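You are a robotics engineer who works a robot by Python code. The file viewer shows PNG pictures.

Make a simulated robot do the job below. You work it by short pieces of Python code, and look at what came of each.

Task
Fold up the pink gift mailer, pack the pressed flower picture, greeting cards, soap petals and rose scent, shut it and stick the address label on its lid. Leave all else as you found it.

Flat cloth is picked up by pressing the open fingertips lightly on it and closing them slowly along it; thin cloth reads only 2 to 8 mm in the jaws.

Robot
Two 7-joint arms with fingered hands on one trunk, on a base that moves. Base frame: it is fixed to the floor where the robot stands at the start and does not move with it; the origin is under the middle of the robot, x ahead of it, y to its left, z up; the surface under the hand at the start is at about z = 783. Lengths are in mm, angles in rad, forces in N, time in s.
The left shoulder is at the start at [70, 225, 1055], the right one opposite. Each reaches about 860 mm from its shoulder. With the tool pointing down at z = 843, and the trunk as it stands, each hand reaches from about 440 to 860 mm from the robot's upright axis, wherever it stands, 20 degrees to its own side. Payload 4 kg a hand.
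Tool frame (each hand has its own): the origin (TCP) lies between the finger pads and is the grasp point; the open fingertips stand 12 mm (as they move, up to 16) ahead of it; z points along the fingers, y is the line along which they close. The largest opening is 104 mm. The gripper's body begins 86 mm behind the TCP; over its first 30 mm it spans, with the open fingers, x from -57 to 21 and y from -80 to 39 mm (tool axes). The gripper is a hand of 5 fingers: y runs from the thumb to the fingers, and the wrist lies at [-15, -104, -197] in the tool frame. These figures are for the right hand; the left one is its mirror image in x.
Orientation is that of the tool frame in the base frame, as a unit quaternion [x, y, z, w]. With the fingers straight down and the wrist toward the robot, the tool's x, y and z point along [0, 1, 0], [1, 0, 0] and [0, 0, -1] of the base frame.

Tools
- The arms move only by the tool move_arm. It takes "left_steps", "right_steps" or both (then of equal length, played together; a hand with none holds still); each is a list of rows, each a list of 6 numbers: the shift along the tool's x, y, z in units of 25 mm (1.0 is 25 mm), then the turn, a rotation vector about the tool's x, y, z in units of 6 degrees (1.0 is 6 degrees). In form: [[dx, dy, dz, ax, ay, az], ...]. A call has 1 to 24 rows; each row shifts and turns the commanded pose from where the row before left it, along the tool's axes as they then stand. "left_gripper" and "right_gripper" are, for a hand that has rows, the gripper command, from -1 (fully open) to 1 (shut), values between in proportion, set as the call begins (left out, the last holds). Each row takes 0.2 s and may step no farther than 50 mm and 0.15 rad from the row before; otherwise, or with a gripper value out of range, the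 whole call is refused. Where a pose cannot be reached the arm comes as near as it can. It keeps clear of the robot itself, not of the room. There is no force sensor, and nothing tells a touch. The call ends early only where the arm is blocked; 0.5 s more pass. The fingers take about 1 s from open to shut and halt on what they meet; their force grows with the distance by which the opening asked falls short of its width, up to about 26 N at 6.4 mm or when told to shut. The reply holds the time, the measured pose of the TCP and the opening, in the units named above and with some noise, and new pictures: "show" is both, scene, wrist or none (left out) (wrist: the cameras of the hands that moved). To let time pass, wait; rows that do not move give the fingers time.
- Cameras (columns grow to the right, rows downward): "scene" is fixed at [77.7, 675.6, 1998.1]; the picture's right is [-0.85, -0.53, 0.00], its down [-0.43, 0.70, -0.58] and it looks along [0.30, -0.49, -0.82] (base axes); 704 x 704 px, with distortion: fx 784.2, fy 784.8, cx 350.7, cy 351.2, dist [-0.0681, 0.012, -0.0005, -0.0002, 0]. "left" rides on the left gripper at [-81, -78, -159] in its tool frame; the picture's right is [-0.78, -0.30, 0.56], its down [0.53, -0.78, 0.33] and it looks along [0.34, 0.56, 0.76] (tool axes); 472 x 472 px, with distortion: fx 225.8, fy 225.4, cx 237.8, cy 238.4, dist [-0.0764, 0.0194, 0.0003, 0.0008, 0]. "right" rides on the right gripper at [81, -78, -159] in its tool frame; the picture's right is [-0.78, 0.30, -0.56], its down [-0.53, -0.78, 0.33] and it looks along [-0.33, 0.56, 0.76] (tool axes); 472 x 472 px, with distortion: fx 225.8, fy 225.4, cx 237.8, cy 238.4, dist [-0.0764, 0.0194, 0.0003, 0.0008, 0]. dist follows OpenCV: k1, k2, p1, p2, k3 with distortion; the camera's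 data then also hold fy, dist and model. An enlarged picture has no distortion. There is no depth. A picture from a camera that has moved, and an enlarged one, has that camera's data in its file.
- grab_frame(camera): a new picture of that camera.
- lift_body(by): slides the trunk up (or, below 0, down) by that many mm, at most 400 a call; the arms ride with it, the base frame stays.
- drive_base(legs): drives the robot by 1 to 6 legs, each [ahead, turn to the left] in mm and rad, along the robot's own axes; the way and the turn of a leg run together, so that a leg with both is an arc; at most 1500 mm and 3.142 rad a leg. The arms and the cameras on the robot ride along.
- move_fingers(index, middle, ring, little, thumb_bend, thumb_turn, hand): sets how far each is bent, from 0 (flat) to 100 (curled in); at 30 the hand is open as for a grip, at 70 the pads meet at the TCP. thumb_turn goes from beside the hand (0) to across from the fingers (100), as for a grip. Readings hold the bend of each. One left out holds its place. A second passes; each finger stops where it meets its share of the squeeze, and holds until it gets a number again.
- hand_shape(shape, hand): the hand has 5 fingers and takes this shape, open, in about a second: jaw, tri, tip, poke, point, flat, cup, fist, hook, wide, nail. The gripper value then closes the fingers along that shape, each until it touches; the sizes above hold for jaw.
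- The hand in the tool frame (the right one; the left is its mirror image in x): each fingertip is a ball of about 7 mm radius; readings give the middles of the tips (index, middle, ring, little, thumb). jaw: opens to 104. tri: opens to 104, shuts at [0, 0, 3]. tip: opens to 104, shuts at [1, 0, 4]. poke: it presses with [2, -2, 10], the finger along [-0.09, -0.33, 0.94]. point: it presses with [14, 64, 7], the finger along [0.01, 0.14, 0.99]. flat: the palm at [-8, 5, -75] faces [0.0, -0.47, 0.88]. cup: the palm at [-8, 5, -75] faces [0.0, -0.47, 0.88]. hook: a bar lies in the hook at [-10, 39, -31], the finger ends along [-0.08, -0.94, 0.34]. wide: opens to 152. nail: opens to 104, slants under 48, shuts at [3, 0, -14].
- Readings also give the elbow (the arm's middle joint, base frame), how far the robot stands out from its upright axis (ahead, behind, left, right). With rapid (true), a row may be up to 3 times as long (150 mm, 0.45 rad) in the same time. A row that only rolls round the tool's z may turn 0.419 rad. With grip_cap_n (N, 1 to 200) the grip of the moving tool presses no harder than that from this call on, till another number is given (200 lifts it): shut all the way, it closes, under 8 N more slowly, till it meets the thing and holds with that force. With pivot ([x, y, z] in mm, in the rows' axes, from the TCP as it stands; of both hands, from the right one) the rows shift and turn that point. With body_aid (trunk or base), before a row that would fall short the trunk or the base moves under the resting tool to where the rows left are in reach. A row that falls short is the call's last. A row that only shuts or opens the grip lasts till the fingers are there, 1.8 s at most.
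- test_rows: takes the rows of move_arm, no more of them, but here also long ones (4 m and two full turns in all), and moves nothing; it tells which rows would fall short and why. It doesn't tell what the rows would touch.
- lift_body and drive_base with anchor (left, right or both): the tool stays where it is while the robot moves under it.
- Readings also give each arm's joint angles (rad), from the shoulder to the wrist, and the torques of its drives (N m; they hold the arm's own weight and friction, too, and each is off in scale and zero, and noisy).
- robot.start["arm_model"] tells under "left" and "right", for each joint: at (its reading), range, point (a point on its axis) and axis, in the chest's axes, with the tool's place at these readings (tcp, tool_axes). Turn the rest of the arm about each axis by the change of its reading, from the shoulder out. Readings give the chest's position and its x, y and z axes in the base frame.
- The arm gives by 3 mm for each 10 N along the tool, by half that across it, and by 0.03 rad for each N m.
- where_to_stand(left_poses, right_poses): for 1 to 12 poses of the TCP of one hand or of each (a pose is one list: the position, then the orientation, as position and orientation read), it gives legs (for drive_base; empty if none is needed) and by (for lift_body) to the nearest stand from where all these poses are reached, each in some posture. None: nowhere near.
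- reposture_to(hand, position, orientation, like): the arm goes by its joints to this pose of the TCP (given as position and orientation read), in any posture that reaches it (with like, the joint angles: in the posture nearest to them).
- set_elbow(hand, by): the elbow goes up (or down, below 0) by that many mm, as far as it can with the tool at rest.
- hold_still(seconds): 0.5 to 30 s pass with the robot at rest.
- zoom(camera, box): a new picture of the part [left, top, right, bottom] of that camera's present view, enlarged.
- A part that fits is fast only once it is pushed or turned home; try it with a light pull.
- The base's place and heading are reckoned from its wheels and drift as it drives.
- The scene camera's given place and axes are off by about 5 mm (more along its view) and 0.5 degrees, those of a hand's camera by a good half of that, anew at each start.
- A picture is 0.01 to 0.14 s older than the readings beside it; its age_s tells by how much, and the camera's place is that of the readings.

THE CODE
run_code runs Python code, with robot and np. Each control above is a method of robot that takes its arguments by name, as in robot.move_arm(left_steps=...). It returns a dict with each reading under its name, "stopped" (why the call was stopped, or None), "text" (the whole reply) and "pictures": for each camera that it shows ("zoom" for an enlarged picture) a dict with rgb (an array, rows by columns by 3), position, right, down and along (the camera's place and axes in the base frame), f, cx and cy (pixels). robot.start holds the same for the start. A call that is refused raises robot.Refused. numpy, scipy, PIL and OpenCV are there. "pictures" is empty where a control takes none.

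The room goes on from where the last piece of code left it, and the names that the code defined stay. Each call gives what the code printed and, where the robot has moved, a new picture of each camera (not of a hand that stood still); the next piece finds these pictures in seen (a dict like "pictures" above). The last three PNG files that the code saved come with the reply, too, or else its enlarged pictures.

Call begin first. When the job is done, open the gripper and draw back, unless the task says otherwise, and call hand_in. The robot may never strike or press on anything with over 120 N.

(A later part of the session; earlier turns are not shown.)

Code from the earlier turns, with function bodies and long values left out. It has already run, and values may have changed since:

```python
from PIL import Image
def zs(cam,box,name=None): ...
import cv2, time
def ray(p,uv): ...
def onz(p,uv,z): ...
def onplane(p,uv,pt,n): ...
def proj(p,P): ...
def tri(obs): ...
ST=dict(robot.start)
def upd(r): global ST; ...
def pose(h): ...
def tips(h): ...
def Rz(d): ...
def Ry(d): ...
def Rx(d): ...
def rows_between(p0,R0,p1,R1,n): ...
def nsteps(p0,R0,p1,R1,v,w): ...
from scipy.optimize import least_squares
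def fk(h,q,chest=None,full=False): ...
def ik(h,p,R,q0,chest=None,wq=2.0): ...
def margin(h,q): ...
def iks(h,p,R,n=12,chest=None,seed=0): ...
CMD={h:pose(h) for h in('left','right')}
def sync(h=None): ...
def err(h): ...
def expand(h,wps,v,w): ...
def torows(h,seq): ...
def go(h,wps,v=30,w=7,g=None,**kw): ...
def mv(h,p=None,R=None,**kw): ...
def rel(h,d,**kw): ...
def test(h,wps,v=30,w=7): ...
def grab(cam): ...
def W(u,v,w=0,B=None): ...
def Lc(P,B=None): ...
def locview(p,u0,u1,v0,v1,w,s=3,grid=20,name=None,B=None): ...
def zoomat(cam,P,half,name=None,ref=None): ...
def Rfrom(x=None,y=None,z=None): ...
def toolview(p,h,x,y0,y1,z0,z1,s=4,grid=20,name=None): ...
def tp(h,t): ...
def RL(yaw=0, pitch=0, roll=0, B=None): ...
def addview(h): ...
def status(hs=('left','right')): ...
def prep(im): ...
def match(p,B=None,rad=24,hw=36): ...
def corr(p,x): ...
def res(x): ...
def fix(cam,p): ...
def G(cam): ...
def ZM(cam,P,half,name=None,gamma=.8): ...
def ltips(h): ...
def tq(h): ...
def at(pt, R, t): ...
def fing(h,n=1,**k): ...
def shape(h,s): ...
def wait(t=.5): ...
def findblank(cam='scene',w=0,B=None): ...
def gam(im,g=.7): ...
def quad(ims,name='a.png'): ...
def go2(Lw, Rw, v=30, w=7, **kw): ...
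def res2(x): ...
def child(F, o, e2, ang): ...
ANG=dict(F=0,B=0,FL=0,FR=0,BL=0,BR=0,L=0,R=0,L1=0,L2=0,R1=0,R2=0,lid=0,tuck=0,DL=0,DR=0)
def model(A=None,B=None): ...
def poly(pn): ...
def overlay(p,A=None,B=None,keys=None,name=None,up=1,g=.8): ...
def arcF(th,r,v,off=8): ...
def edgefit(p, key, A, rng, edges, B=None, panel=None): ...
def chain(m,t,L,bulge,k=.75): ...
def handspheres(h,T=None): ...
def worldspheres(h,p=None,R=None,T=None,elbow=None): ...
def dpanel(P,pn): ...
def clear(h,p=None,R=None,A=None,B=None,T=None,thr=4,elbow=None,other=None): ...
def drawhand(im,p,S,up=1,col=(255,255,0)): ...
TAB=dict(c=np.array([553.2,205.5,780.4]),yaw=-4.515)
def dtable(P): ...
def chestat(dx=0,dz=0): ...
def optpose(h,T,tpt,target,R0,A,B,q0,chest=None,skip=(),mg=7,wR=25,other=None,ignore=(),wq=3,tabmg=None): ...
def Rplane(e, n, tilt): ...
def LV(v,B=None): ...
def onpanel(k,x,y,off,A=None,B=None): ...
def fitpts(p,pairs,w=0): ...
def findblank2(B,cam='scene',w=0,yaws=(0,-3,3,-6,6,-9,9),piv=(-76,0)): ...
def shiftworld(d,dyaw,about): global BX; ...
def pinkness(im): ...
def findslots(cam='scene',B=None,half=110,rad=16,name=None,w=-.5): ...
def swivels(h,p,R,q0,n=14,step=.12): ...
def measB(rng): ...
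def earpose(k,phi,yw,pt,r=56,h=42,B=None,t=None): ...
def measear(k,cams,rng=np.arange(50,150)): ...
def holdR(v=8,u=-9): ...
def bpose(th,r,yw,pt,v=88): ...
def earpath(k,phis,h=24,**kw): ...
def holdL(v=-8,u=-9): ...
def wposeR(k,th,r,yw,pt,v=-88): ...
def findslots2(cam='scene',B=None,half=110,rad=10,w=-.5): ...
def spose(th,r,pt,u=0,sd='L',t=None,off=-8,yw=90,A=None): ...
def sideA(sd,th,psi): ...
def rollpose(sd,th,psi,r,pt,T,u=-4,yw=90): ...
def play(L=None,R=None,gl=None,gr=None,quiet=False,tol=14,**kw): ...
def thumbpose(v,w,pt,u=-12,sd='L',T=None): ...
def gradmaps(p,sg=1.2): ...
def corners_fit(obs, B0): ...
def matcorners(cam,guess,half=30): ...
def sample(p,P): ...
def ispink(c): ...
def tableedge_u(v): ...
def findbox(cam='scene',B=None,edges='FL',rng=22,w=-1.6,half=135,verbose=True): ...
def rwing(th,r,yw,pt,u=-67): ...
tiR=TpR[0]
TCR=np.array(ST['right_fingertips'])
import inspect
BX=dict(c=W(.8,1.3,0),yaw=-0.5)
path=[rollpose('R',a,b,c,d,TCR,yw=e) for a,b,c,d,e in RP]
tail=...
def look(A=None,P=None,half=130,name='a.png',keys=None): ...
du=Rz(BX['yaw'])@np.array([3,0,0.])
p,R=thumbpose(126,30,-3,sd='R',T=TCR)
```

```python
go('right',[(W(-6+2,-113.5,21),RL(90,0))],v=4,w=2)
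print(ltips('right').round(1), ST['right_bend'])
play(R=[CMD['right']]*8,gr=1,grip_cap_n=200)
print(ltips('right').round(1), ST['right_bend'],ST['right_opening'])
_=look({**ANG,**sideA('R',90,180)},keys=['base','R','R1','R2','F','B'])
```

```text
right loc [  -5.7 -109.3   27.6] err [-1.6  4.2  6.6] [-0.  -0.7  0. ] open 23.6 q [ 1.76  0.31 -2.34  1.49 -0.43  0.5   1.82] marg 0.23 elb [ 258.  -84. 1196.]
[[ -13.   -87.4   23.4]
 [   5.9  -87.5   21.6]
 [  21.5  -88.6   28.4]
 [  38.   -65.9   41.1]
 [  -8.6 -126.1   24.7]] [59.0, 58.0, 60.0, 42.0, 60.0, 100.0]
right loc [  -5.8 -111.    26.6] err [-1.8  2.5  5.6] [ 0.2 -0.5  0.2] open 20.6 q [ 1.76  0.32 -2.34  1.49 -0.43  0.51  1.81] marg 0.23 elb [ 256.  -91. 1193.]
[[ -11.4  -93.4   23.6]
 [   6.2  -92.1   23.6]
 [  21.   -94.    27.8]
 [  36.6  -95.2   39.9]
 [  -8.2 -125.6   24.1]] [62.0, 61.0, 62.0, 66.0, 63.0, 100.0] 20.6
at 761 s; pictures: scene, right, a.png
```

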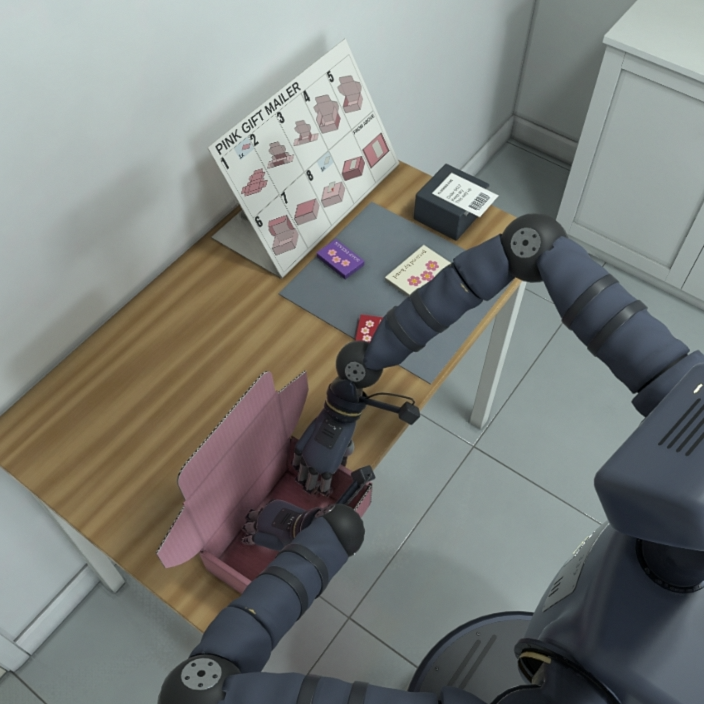

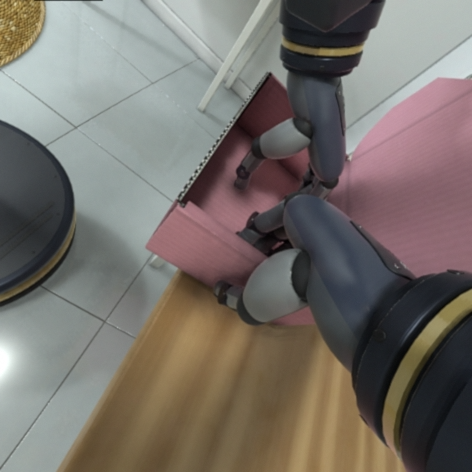

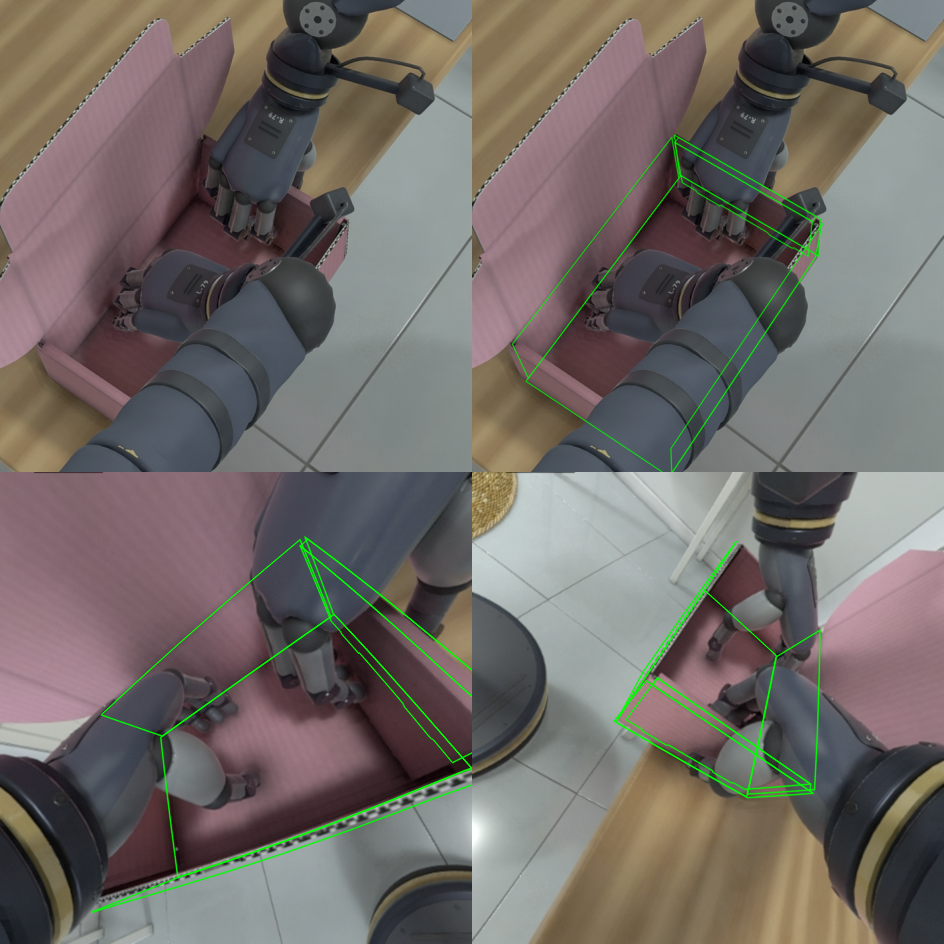

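```python
go('right',[(W(-4,-113.5,28),RL(90,0))],v=3,w=2)
print(ltips('right').round(1), ST['right_bend'],ST['right_opening'])
play(R=[CMD['right']]*5)
print(ltips('right').round(1), ST['right_bend'],ST['right_opening'])
_=look({**ANG,**sideA('R',90,180)},keys=['base','R','R1','R2','F','B'])
```

```text
right loc [  -7.4 -113.8   26.8] err [-3.4 -0.2 -1.2] [-0.  -0.2  0. ] open 16.0 q [ 1.77  0.32 -2.34  1.5  -0.43  0.51  1.82] marg 0.22 elb [ 255.  -88. 1196.]
[[ -13.1  -98.6   23.4]
 [   3.9  -97.7   22.9]
 [  19.9  -97.1   27.9]
 [  34.3 -100.4   40.3]
 [ -10.3 -125.4   24.6]] [65.0, 63.0, 64.0, 67.0, 64.0, 100.0] 16.0
right loc [  -6.2 -113.3   27.2] err [-2.2  0.3 -0.8] [-0.1 -0.2  0. ] open 10.5 q [ 1.77  0.31 -2.34  1.5  -0.43  0.51  1.82] marg 0.22 elb [ 258.  -90. 1196.]
[[ -13.1 -100.5   24. ]
 [   4.1 -101.5   23.5]
 [  20.9  -98.8   29.4]
 [  35.5  -99.9   40.6]
 [  -9.1 -120.2   25.9]] [68.0, 66.0, 67.0, 67.0, 67.0, 100.0] 10.5
at 763 s; pictures: scene, right, a.png
```

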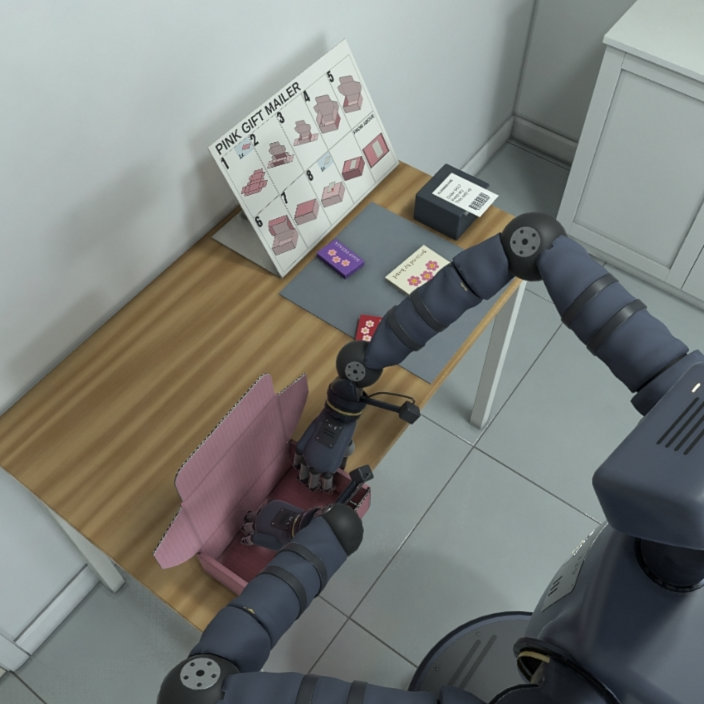

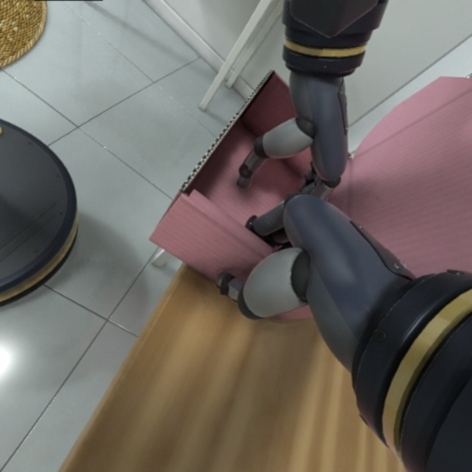

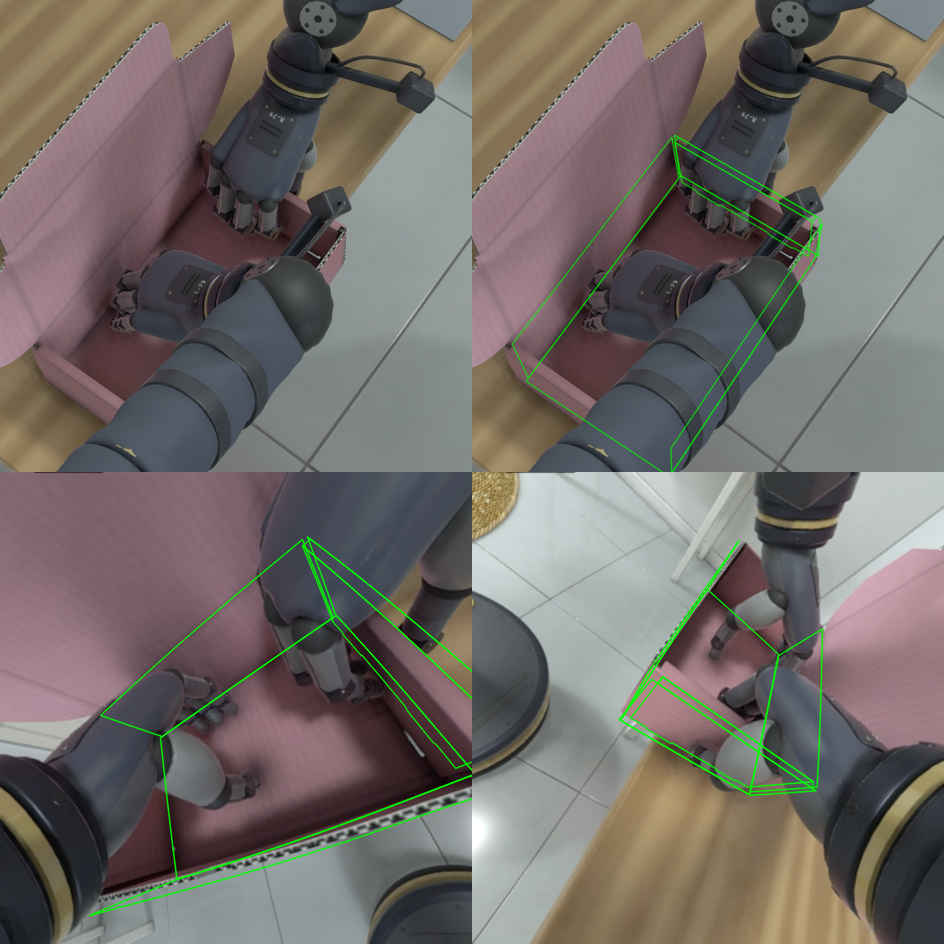

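```python
play(R=[CMD['right']]*5)
print(ltips('right').round(1), ST['right_bend'],ST['right_opening'])
z1=ZM('left',W(-20,-105,20),90,'a.png',.55)
z2=ZM('right',W(-50,-110,45),70,'b.png',.7)
z3=ZM('scene',W(-10,-105,30),60,'c.png',.6)
```

```text
right loc [  -6.1 -113.4   27.3] err [-2.1  0.2 -0.7] [-0.1 -0.2  0. ] open 10.0 q [ 1.77  0.31 -2.34  1.5  -0.43  0.51  1.82] marg 0.22 elb [ 262.  -88. 1195.]
[[ -13.  -100.6   24.1]
 [   4.2 -101.6   23.6]
 [  21.   -98.9   29.5]
 [  35.6 -100.    40.7]
 [  -9.9 -118.8   27.6]] [68.0, 66.0, 67.0, 67.0, 68.0, 100.0] 10.0
at 764 s; pictures: scene, a.png, b.png, c.png
```

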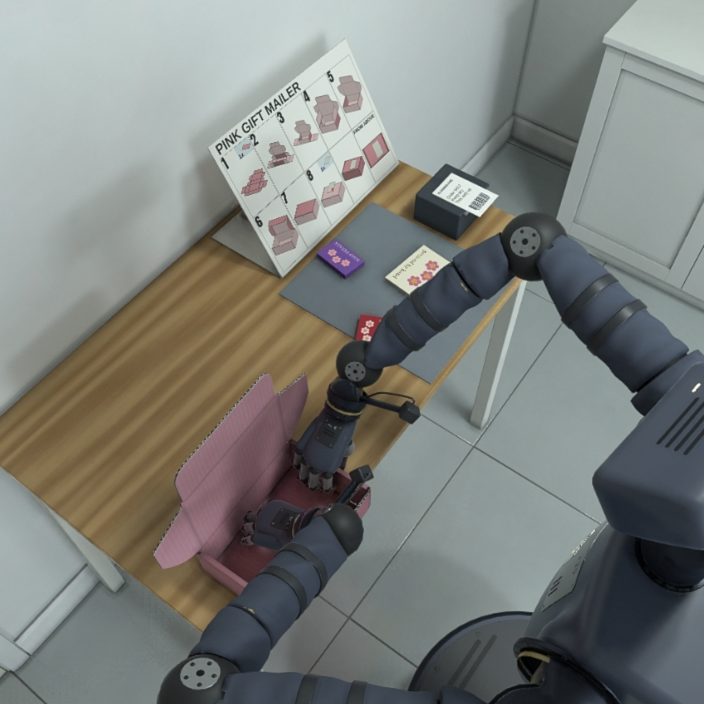

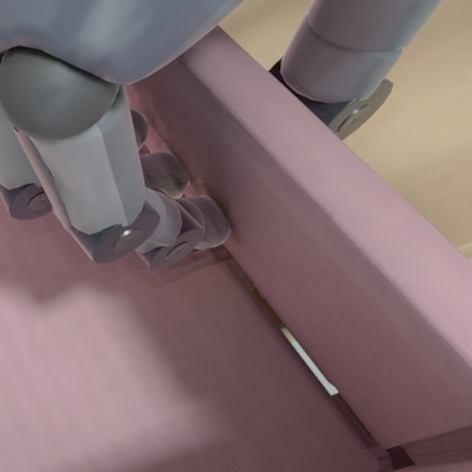

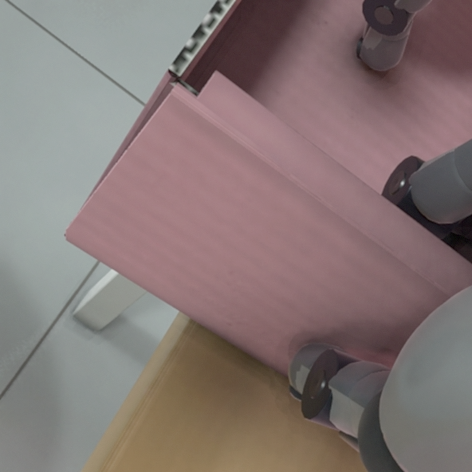

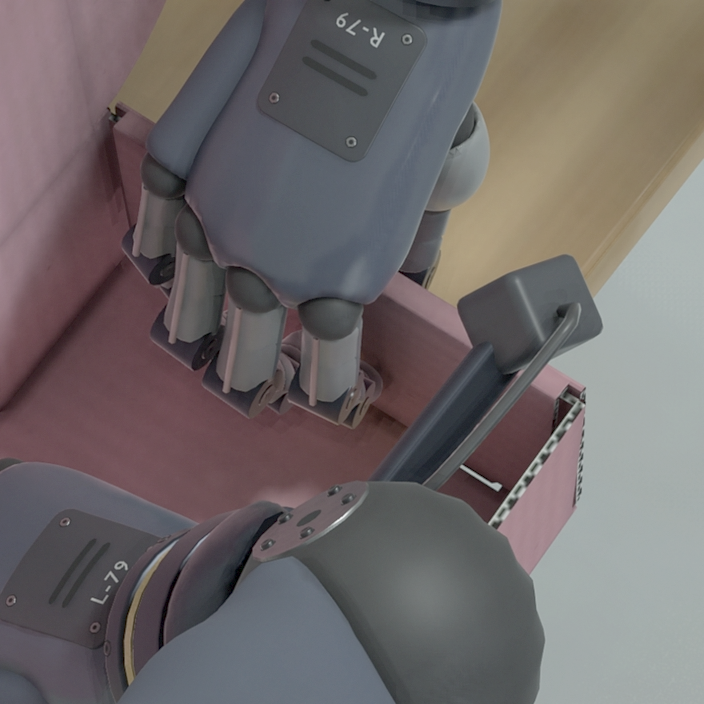

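```python
go('right',[(W(-4,-110,28),RL(90,0))],v=3,w=2,quiet=True)
play(R=[CMD['right']]*6,gr=.3)
print(ltips('right').round(1), ST['right_bend'],ST['right_opening'])
go('right',[(W(-4,-110,125),RL(90,5))],v=12,w=2)
z1=ZM('left',W(0,-105,20),110,'a.png',.55)
z3=ZM('scene',W(0,-90,30),70,'c.png',.6)
```

```text
right loc [  -6.8 -109.3   27.8] err [-2.8  0.8 -0.2] [-0.1 -0.3  0. ] open 35.4 q [ 1.77  0.3  -2.34  1.5  -0.43  0.5   1.83] marg 0.22 elb [ 261.  -86. 1196.]
[[ -13.2  -84.3   24.1]
 [   4.9  -84.1   24.2]
 [  20.1  -84.9   27.9]
 [  34.7  -80.9   40.5]
 [  -5.9 -135.3   25.2]] [56.0, 56.0, 56.0, 56.0, 56.0, 100.0] 35.4
right loc [  -8.6 -107.4  126.2] err [-4.6  2.7  1.2] [ 0.2 -0.3 -0.1] open 35.4 q [ 1.93  0.41 -2.27  1.6  -0.37  0.61  1.85] marg 0.3 elb [ 233. -115. 1247.]
at 770 s; pictures: scene, right, a.png, c.png
```

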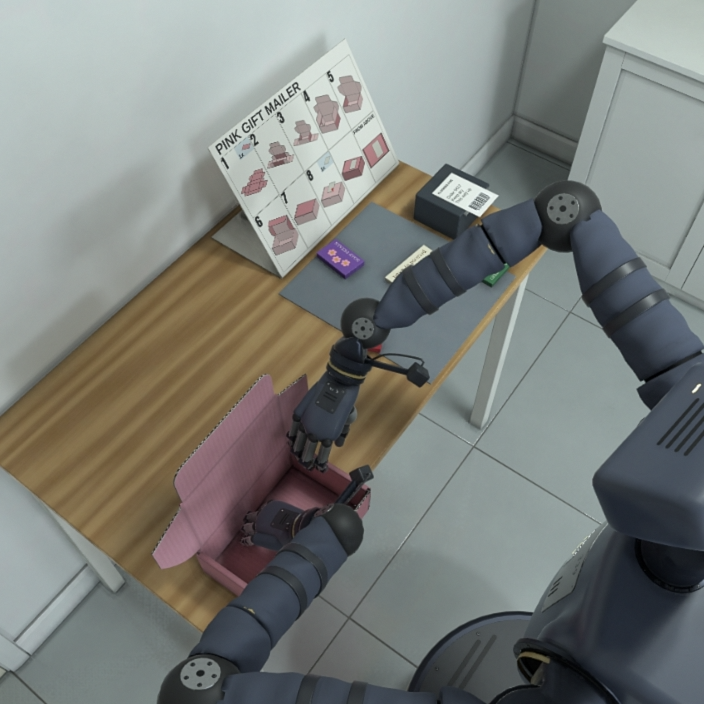

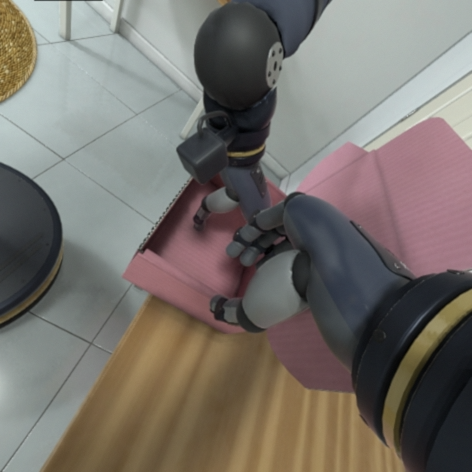

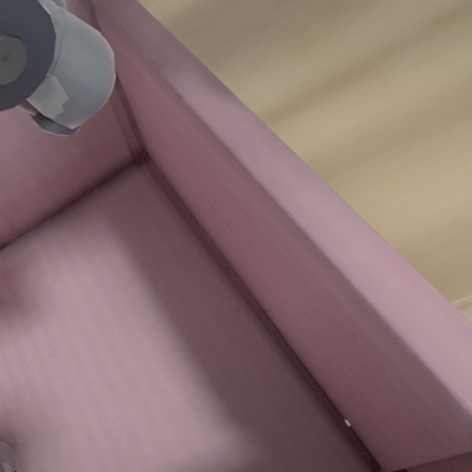

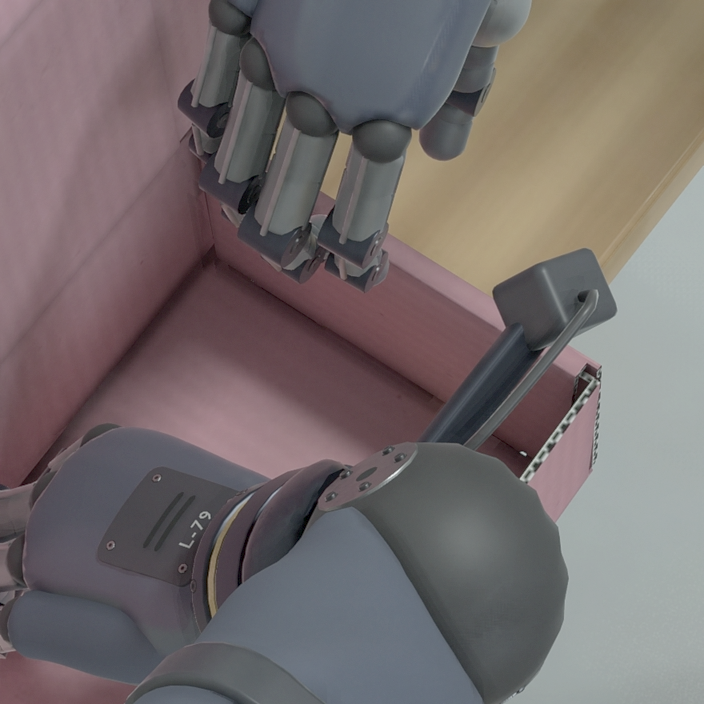

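```python
ANG.update({'R':90,'R1':90,'R2':90})
go('right',[(W(-10,-170,150),RL(80,10)),(W(-90,-260,150),RL(60,15))],v=20,w=5)
p=G('scene'); Image.fromarray(p['rgb']).save('c.png')
z=fix('scene',zs('scene',[205,60,405,260])); Image.fromarray(z['rgb']).save('a.png')
z=fix('scene',zs('scene',[255,130,405,280])); Image.fromarray(z['rgb']).save('b.png')
```

```text
right loc [ -92.5 -259.5  150.9] err [-2.4  0.5  0.9] [ 0.  -0.4 -0.1] open 35.4 q [ 2.27  1.13 -2.58  2.19 -0.87  0.29  2.36] marg -0.01 elb [  49. -274. 1227.]
at 772 s; pictures: scene, right, c.png, a.png, b.png
```

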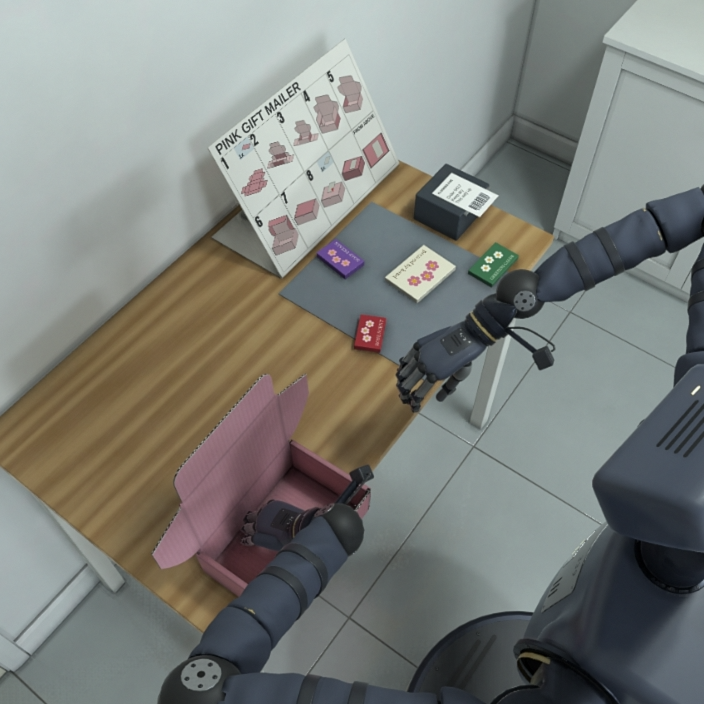

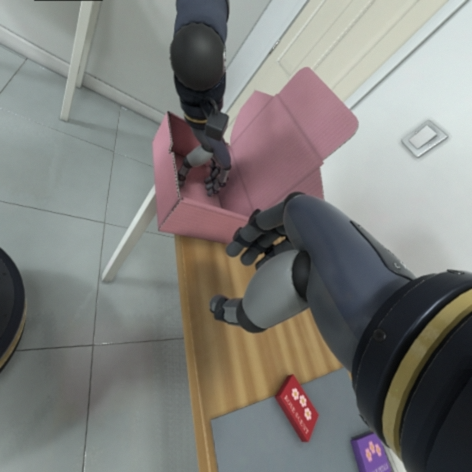

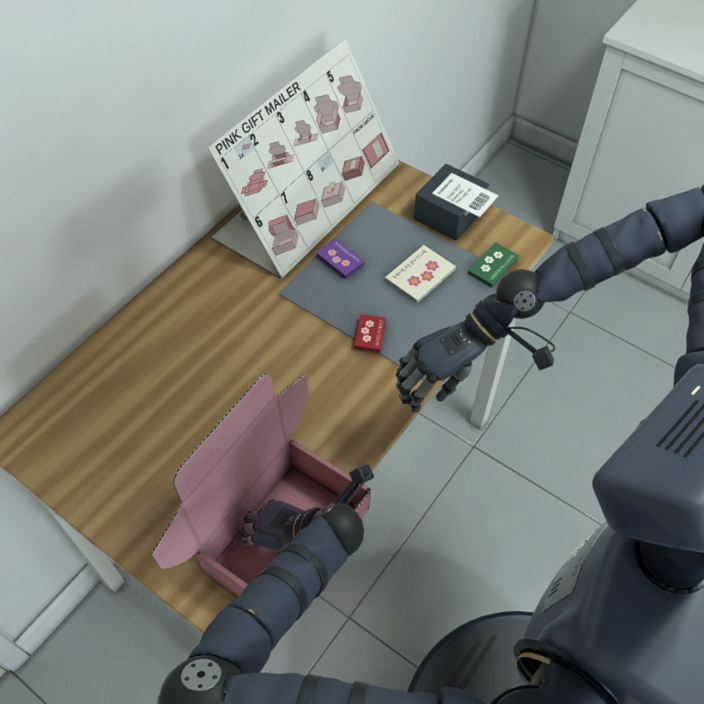

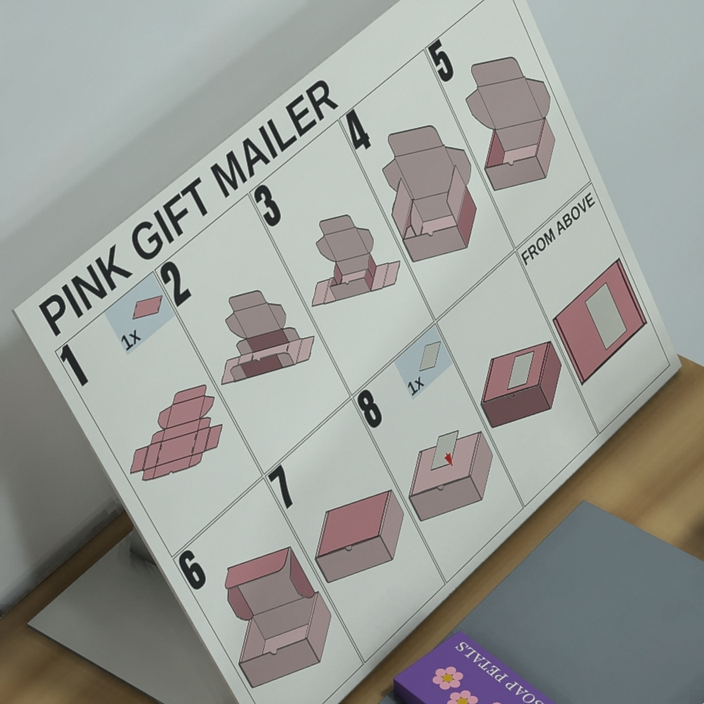

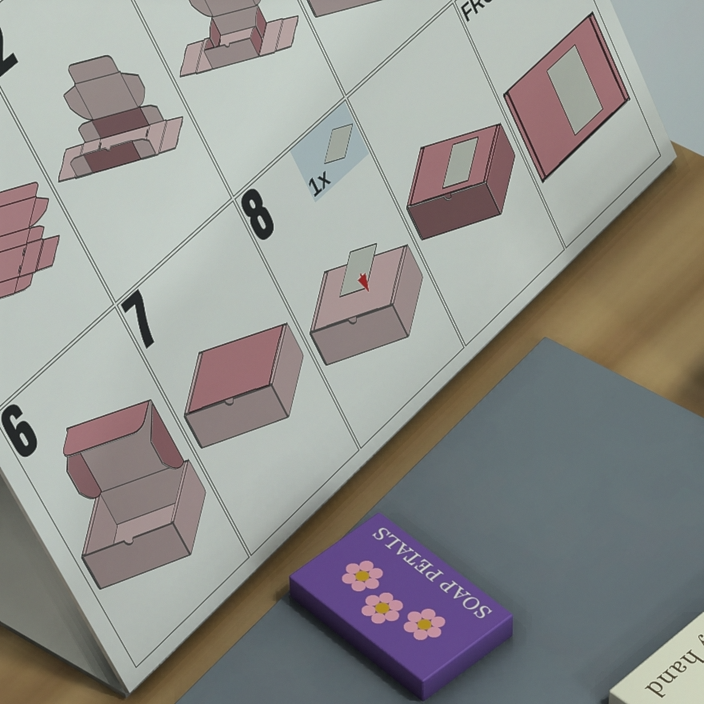

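```python
ZI={}
for k,c in dict(pic=(421,274),cards=(494,264),soap=(341,258),scent=(370,333)).items():
    ZI[k]=fix('scene',zs('scene',[c[0]-45,c[1]-45,c[0]+45,c[1]+45]))
Image.fromarray(np.hstack([gam(ZI[k]['rgb'],.8) for k in ('pic','cards')])).save('a.png')
Image.fromarray(np.hstack([gam(ZI[k]['rgb'],.8) for k in ('soap','scent')])).save('b.png')
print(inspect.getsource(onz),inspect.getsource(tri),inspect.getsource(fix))
```

```text
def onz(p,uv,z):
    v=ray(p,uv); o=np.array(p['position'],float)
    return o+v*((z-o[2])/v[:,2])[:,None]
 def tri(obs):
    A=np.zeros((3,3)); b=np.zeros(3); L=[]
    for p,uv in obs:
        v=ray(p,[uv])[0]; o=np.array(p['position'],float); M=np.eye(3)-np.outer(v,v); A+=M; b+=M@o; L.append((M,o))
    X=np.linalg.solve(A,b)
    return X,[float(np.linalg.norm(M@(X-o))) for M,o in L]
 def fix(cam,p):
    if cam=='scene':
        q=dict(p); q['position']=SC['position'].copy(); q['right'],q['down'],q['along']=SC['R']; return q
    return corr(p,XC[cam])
at 772 s; pictures: a.png, b.png
```

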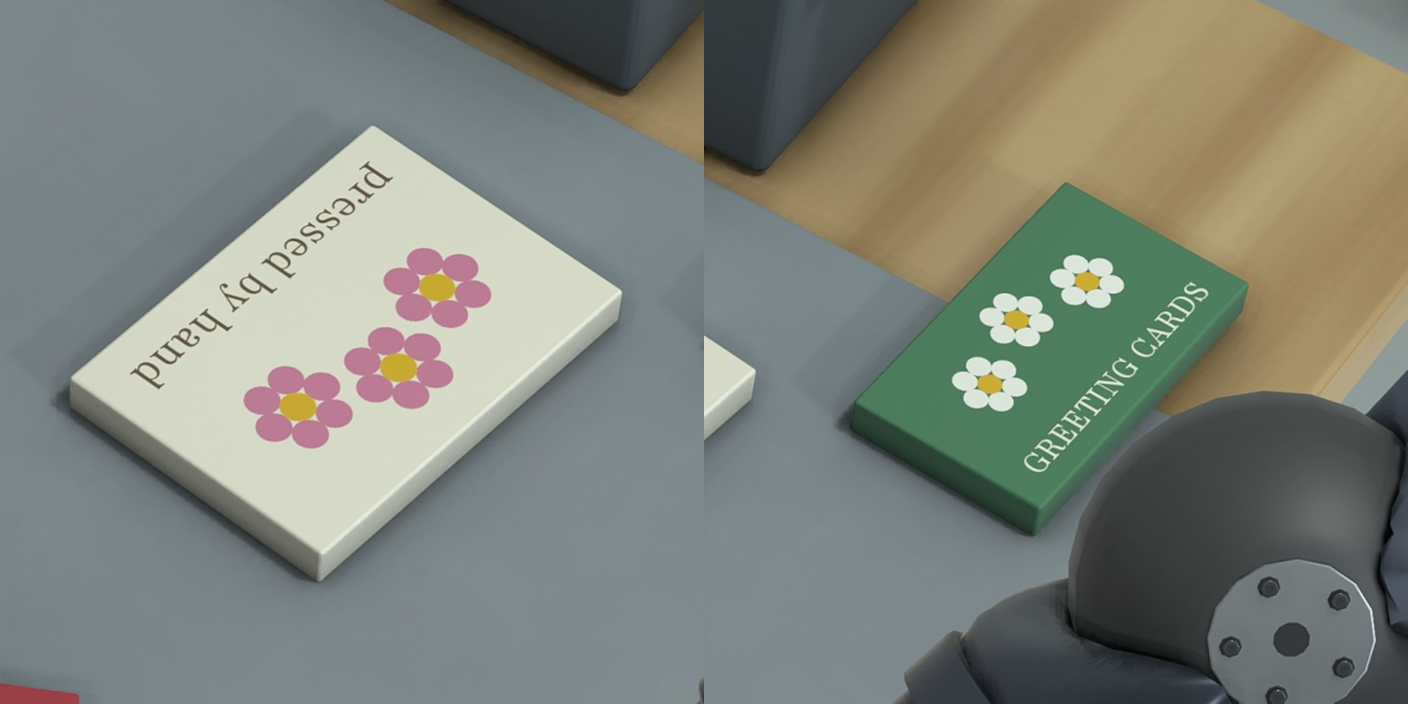

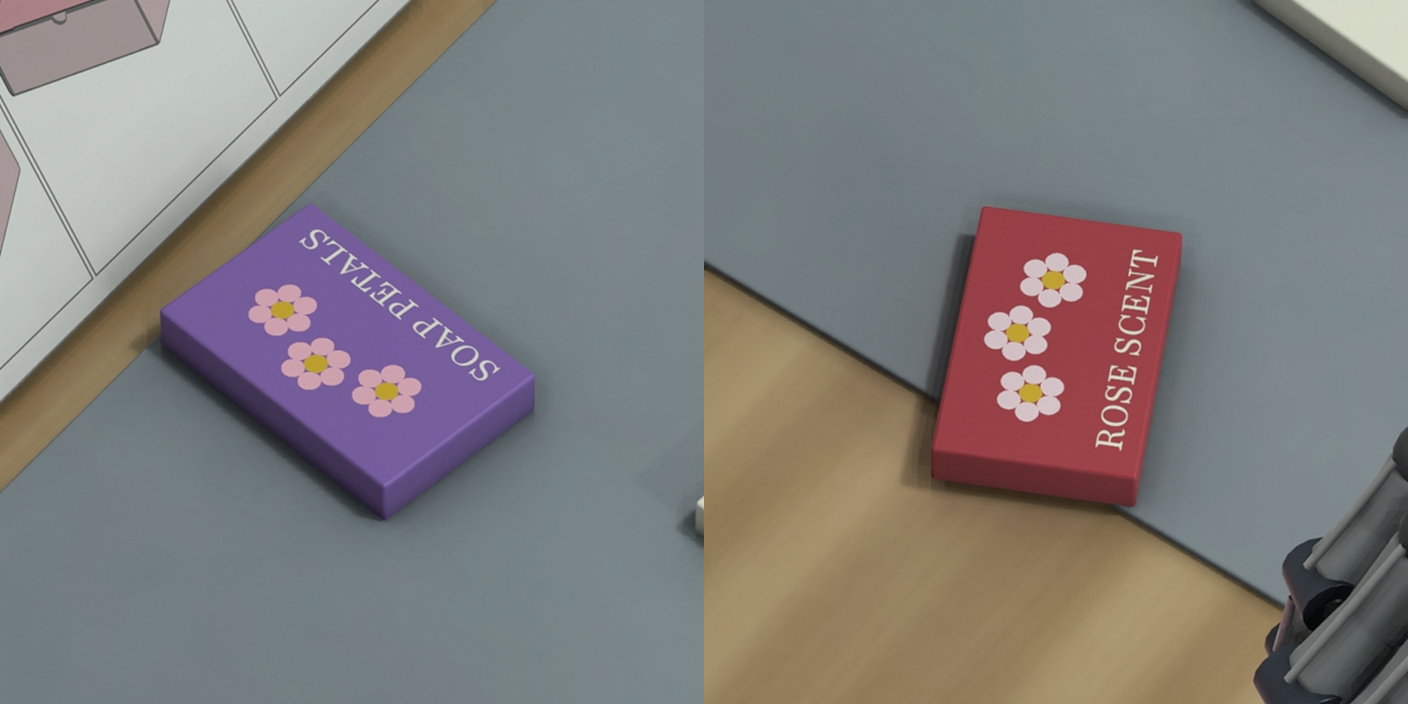

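```python
def cub(it):
    c,yaw,L,Wd,H=it['c'],it['yaw'],it['L'],it['W'],it['H']
    P=np.array([[sx*L/2,sy*Wd/2,z] for z in (H,0) for sx,sy in((1,1),(1,-1),(-1,-1),(-1,1))])
    return P@Rz(yaw).T+c
def fitcub(p,top,bot,z0):
    # top: 4 px in order round; bot: dict index->px
    T=onz(p,top,z0+14); c=T.mean(0); e=T[0]-T[3]; yaw=np.degrees(np.arctan2(e[1],e[0])); 
    s=np.sign(np.cross(T[0]-T[3],T[0]-T[1])[2])
    def mk(x): return dict(c=np.array([x[0],x[1],z0]),yaw=x[2],L=x[3],W=x[4],H=x[5])
    def f(x):
        uv=proj(p,cub(mk(x))); return np.r_[(uv[:4]-top).ravel(),np.array([uv[4+i]-b for i,b in bot.items()]).ravel()]
    r=least_squares(f,[c[0],c[1],yaw,np.linalg.norm(e),s*np.linalg.norm(T[0]-T[1]),14]); it=mk(r.x); it['W']=abs(it['W'])
    if it['W']>it['L']: it['L'],it['W']=it['W'],it['L']; it['yaw']+=90
    it['yaw']=(it['yaw']+90)%180-90
    return it,np.abs(r.fun).max()
o=np.array([704,0])
IT={}
for k,top,bot in [('pic',[(373,124),(623,291),(321,554),(69,379)],{1:(621,319),2:(319,584),3:(70,408)}),
                  ('cards',np.array([(1066,181),(1250,285),(1037,508),(852,403)])-o,{2:np.array((1034,537))-o,3:np.array((850,430))-o}),
                  ('soap',[(311,203),(536,376),(384,487),(160,312)],{1:(535,411),2:(385,521),3:(161,345)}),
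                  ('scent',np.array([(983,206),(1183,233),(1138,477),(932,450)])-o,{2:np.array((1135,506))-o,3:np.array((931,478))-o})]:
    IT[k],e=fitcub(ZI[k],np.array(top,float),bot,782.)
    print(k,{a:np.round(b,1) for a,b in IT[k].items()},round(e,1))
print(TAB)
```

```text
pic {'c': array([ 507.4, -284. ,  782. ]), 'yaw': np.float64(78.7), 'L': np.float64(120.6), 'W': np.float64(84.6), 'H': np.float64(11.5)} 1.8
cards {'c': array([ 392.9, -384.3,  782. ]), 'yaw': np.float64(82.5), 'L': np.float64(100.3), 'W': np.float64(57.4), 'H': np.float64(10.9)} 1.8
soap {'c': array([ 664.8, -231. ,  782. ]), 'yaw': np.float64(-14.0), 'L': np.float64(84.7), 'W': np.float64(54.6), 'H': np.float64(13.4)} 1.2
scent {'c': array([ 516. , -102.3,  782. ]), 'yaw': np.float64(-67.9), 'L': np.float64(74.8), 'W': np.float64(49.8), 'H': np.float64(11.8)} 1.0
{'c': array([553.644, 207.372, 780.4  ]), 'yaw': -4.234999999999999}
at 772 s; pictures: none, as the robot has not moved
```

```python
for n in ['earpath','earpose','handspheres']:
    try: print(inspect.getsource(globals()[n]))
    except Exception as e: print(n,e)
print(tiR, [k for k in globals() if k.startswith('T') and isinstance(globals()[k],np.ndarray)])
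def gradim(p,s=1.0):
    g=cv2.GaussianBlur(np.log(p['rgb'].astype(np.float32)+8),(0,0),s); return cv2.Sobel(g,cv2.CV_32F,1,0)*s,cv2.Sobel(g,cv2.CV_32F,0,1)*s
def segscore(p,gr,segs,cap=1.0,n=30):
    tot=[]
    for a,b in segs:
        uv=proj(p,np.linspace(a,b,n)); t=np.gradient(uv,axis=0); nn=np.c_[-t[:,1],t[:,0]]; nn/=np.linalg.norm(nn,axis=1,keepdims=True)+1e-9
        u=uv.astype(np.float32); X=cv2.remap(gr[0],u[None,:,0],u[None,:,1],1)[0]; Y=cv2.remap(gr[1],u[None,:,0],u[None,:,1],1)[0]
        m=np.linalg.norm(X*nn[:,:1]+Y*nn[:,1:],axis=1); tot.append((cap*np.tanh(m/cap)).mean())
    return np.array(tot)
p=ZM('scene',W(0,0,40),125); overlay(p,name='a.png',up=1.5,keys=['base','F','B','L','L1','R','R1','R2','L2'])
Image.fromarray(cv2.resize(gam(p['rgb'],.7),None,fx=1.5,fy=1.5,interpolation=cv2.INTER_CUBIC)).save('b.png')
```

```text
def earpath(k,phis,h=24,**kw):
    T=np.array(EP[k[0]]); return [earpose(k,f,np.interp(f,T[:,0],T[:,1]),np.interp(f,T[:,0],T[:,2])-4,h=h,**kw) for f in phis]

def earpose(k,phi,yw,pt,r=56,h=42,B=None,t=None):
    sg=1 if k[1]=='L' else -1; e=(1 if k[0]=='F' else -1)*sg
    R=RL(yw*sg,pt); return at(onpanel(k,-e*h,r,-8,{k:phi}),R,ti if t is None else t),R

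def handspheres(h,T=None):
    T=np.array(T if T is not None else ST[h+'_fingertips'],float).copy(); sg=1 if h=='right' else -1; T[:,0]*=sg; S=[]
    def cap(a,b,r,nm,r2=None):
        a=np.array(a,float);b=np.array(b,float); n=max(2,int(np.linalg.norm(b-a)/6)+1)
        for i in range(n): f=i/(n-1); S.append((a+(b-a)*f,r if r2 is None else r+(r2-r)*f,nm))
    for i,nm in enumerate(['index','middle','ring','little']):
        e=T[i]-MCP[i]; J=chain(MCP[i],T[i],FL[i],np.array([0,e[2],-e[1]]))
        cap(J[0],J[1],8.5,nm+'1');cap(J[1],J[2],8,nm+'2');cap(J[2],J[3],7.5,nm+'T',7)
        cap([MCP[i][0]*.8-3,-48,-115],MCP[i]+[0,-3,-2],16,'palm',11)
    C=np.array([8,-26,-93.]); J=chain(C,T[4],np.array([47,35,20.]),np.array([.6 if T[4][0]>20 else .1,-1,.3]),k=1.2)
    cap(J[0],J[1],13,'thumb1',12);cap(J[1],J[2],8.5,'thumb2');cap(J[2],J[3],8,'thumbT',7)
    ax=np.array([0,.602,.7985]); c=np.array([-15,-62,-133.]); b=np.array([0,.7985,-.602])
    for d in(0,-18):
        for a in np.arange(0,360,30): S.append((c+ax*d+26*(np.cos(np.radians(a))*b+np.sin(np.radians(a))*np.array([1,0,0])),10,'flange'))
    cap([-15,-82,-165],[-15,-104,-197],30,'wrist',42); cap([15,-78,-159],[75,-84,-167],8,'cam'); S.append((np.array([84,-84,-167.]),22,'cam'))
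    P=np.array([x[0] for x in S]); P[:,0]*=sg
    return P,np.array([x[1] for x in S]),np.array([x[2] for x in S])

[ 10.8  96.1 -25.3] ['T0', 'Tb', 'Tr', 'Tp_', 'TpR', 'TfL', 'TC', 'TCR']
at 772 s; pictures: a.png, b.png
```

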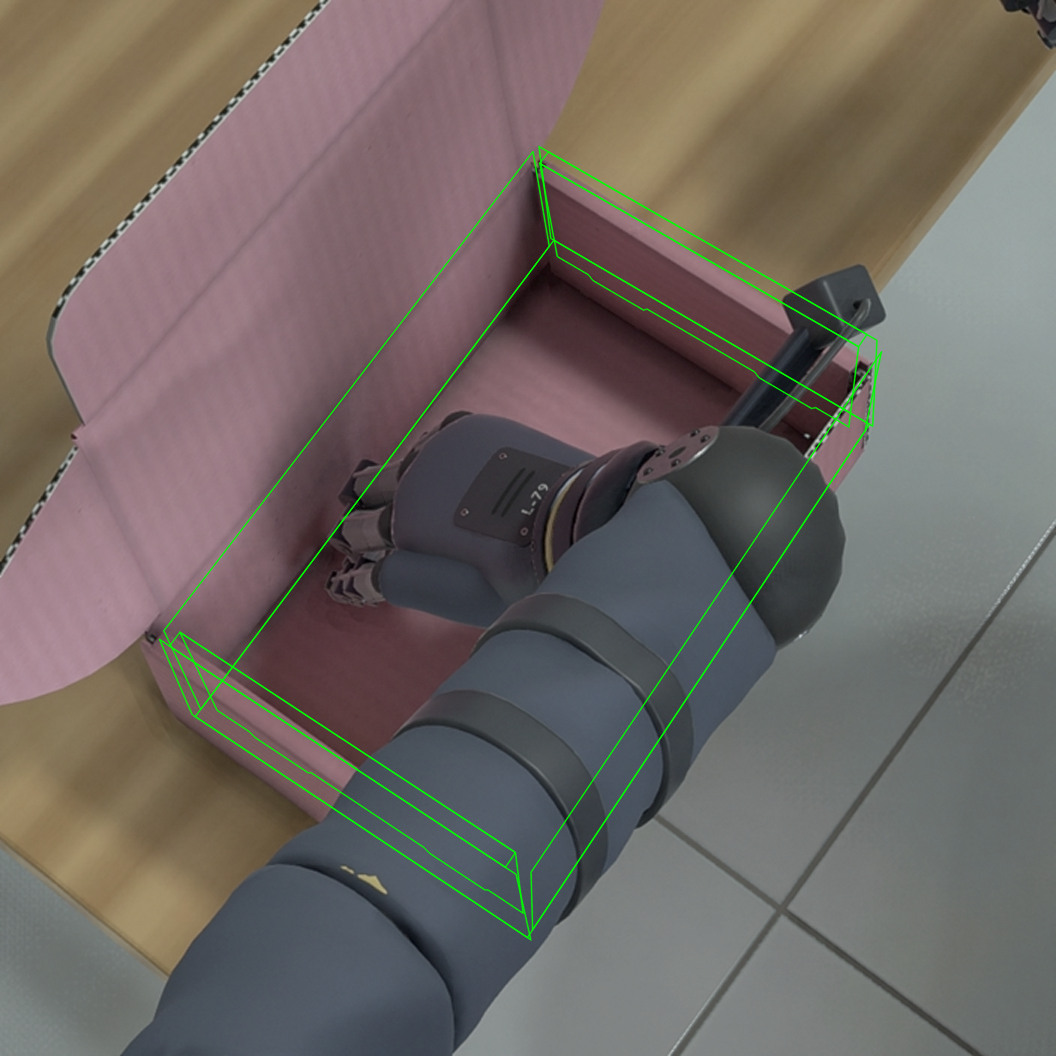

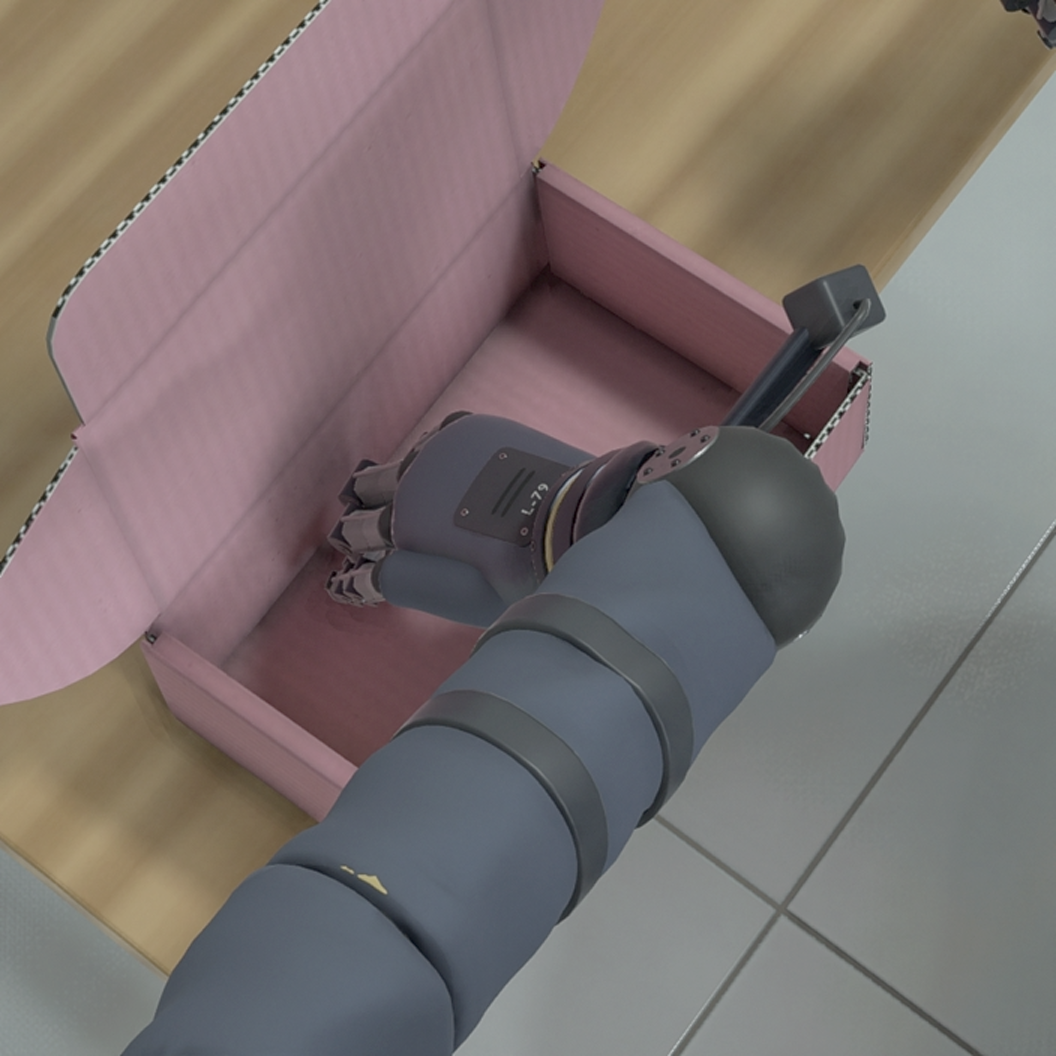

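```python
from scipy.optimize import minimize
SEG=[((-75,-119.6,78),(75,-119.6,78)),((-70,-112,78),(70,-112,78)),((-68,-112,0),(68,-112,0)),
     ((-75,119.6,78),(75,119.6,78)),((-70,112,78),(70,112,78)),((-75,119.6,-1.6),(75,119.6,-1.6)),
     ((-77.3,-115,-1.6),(-77.3,0,-1.6)),((-77.3,0,-1.6),(-77.3,115,-1.6)),((75.7,-108,0),(75.7,0,0)),((75.7,0,0),(75.7,108,0)),
     ((-78.5,-119.6,5),(-78.5,-119.6,75)),((78,119.6,5),(78,119.6,75)),((-78.5,119.6,5),(-78.5,119.6,75)),((-75,-119.6,-1.6),(75,-119.6,-1.6))]
def fitbox(p,B=None,rng=10,ry=3,idx=None,verbose=True):
    B=B or BX; S=[SEG[i] for i in (idx or range(len(SEG)))]
    mm=p['f']/np.linalg.norm(B['c']-p['position'])
    mk=lambda x:dict(c=W(x[0],x[1],0,B),yaw=B['yaw']+x[2])
    def sc(x,gr):
        b=mk(x); return segscore(p,gr,[(W(*a,b),W(*c,b)) for a,c in S],cap=.8,n=20)
    gr=gradim(p,max(1,1.6*mm)); best=max(((sc((a,b,c),gr).sum(),(a,b,c)) for a in np.arange(-rng,rng+1,3.) for b in np.arange(-rng,rng+1,3.) for c in np.arange(-ry,ry+.1,1.5)))[1]
    x=np.array(best)
    for s in (max(1,1.2*mm),max(.9,.6*mm)):
        gr=gradim(p,s); x=minimize(lambda x:-sc(x,gr).sum(),x,method='Nelder-Mead',options=dict(initial_simplex=x+np.array([[0,0,0],[1,0,0],[0,1,0],[0,0,.6]]),xatol=.05,fatol=1e-3)).x
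    b=mk(x)
    if verbose: print('fit',x.round(1),b['c'].round(1),round(b['yaw'],2),sc(x,gr).round(1))
    return b
b=fitbox(p,rng=12)
BX=b
overlay(p,name='a.png',up=1.5)
pl=G('left'); overlay(pl,name='b.png',up=2)
pr=G('right'); overlay(pr,name='c.png',up=2)
```

```text
fit [ 1.   6.8 -2.1] [417.3 318.1 782. ] -2.56 [0.5 0.7 0.6 0.4 0.4 0.3 0.2 0.1 0.6 0.5 0.8 0.7 0.  0.2]
at 772 s; pictures: a.png, b.png, c.png
```

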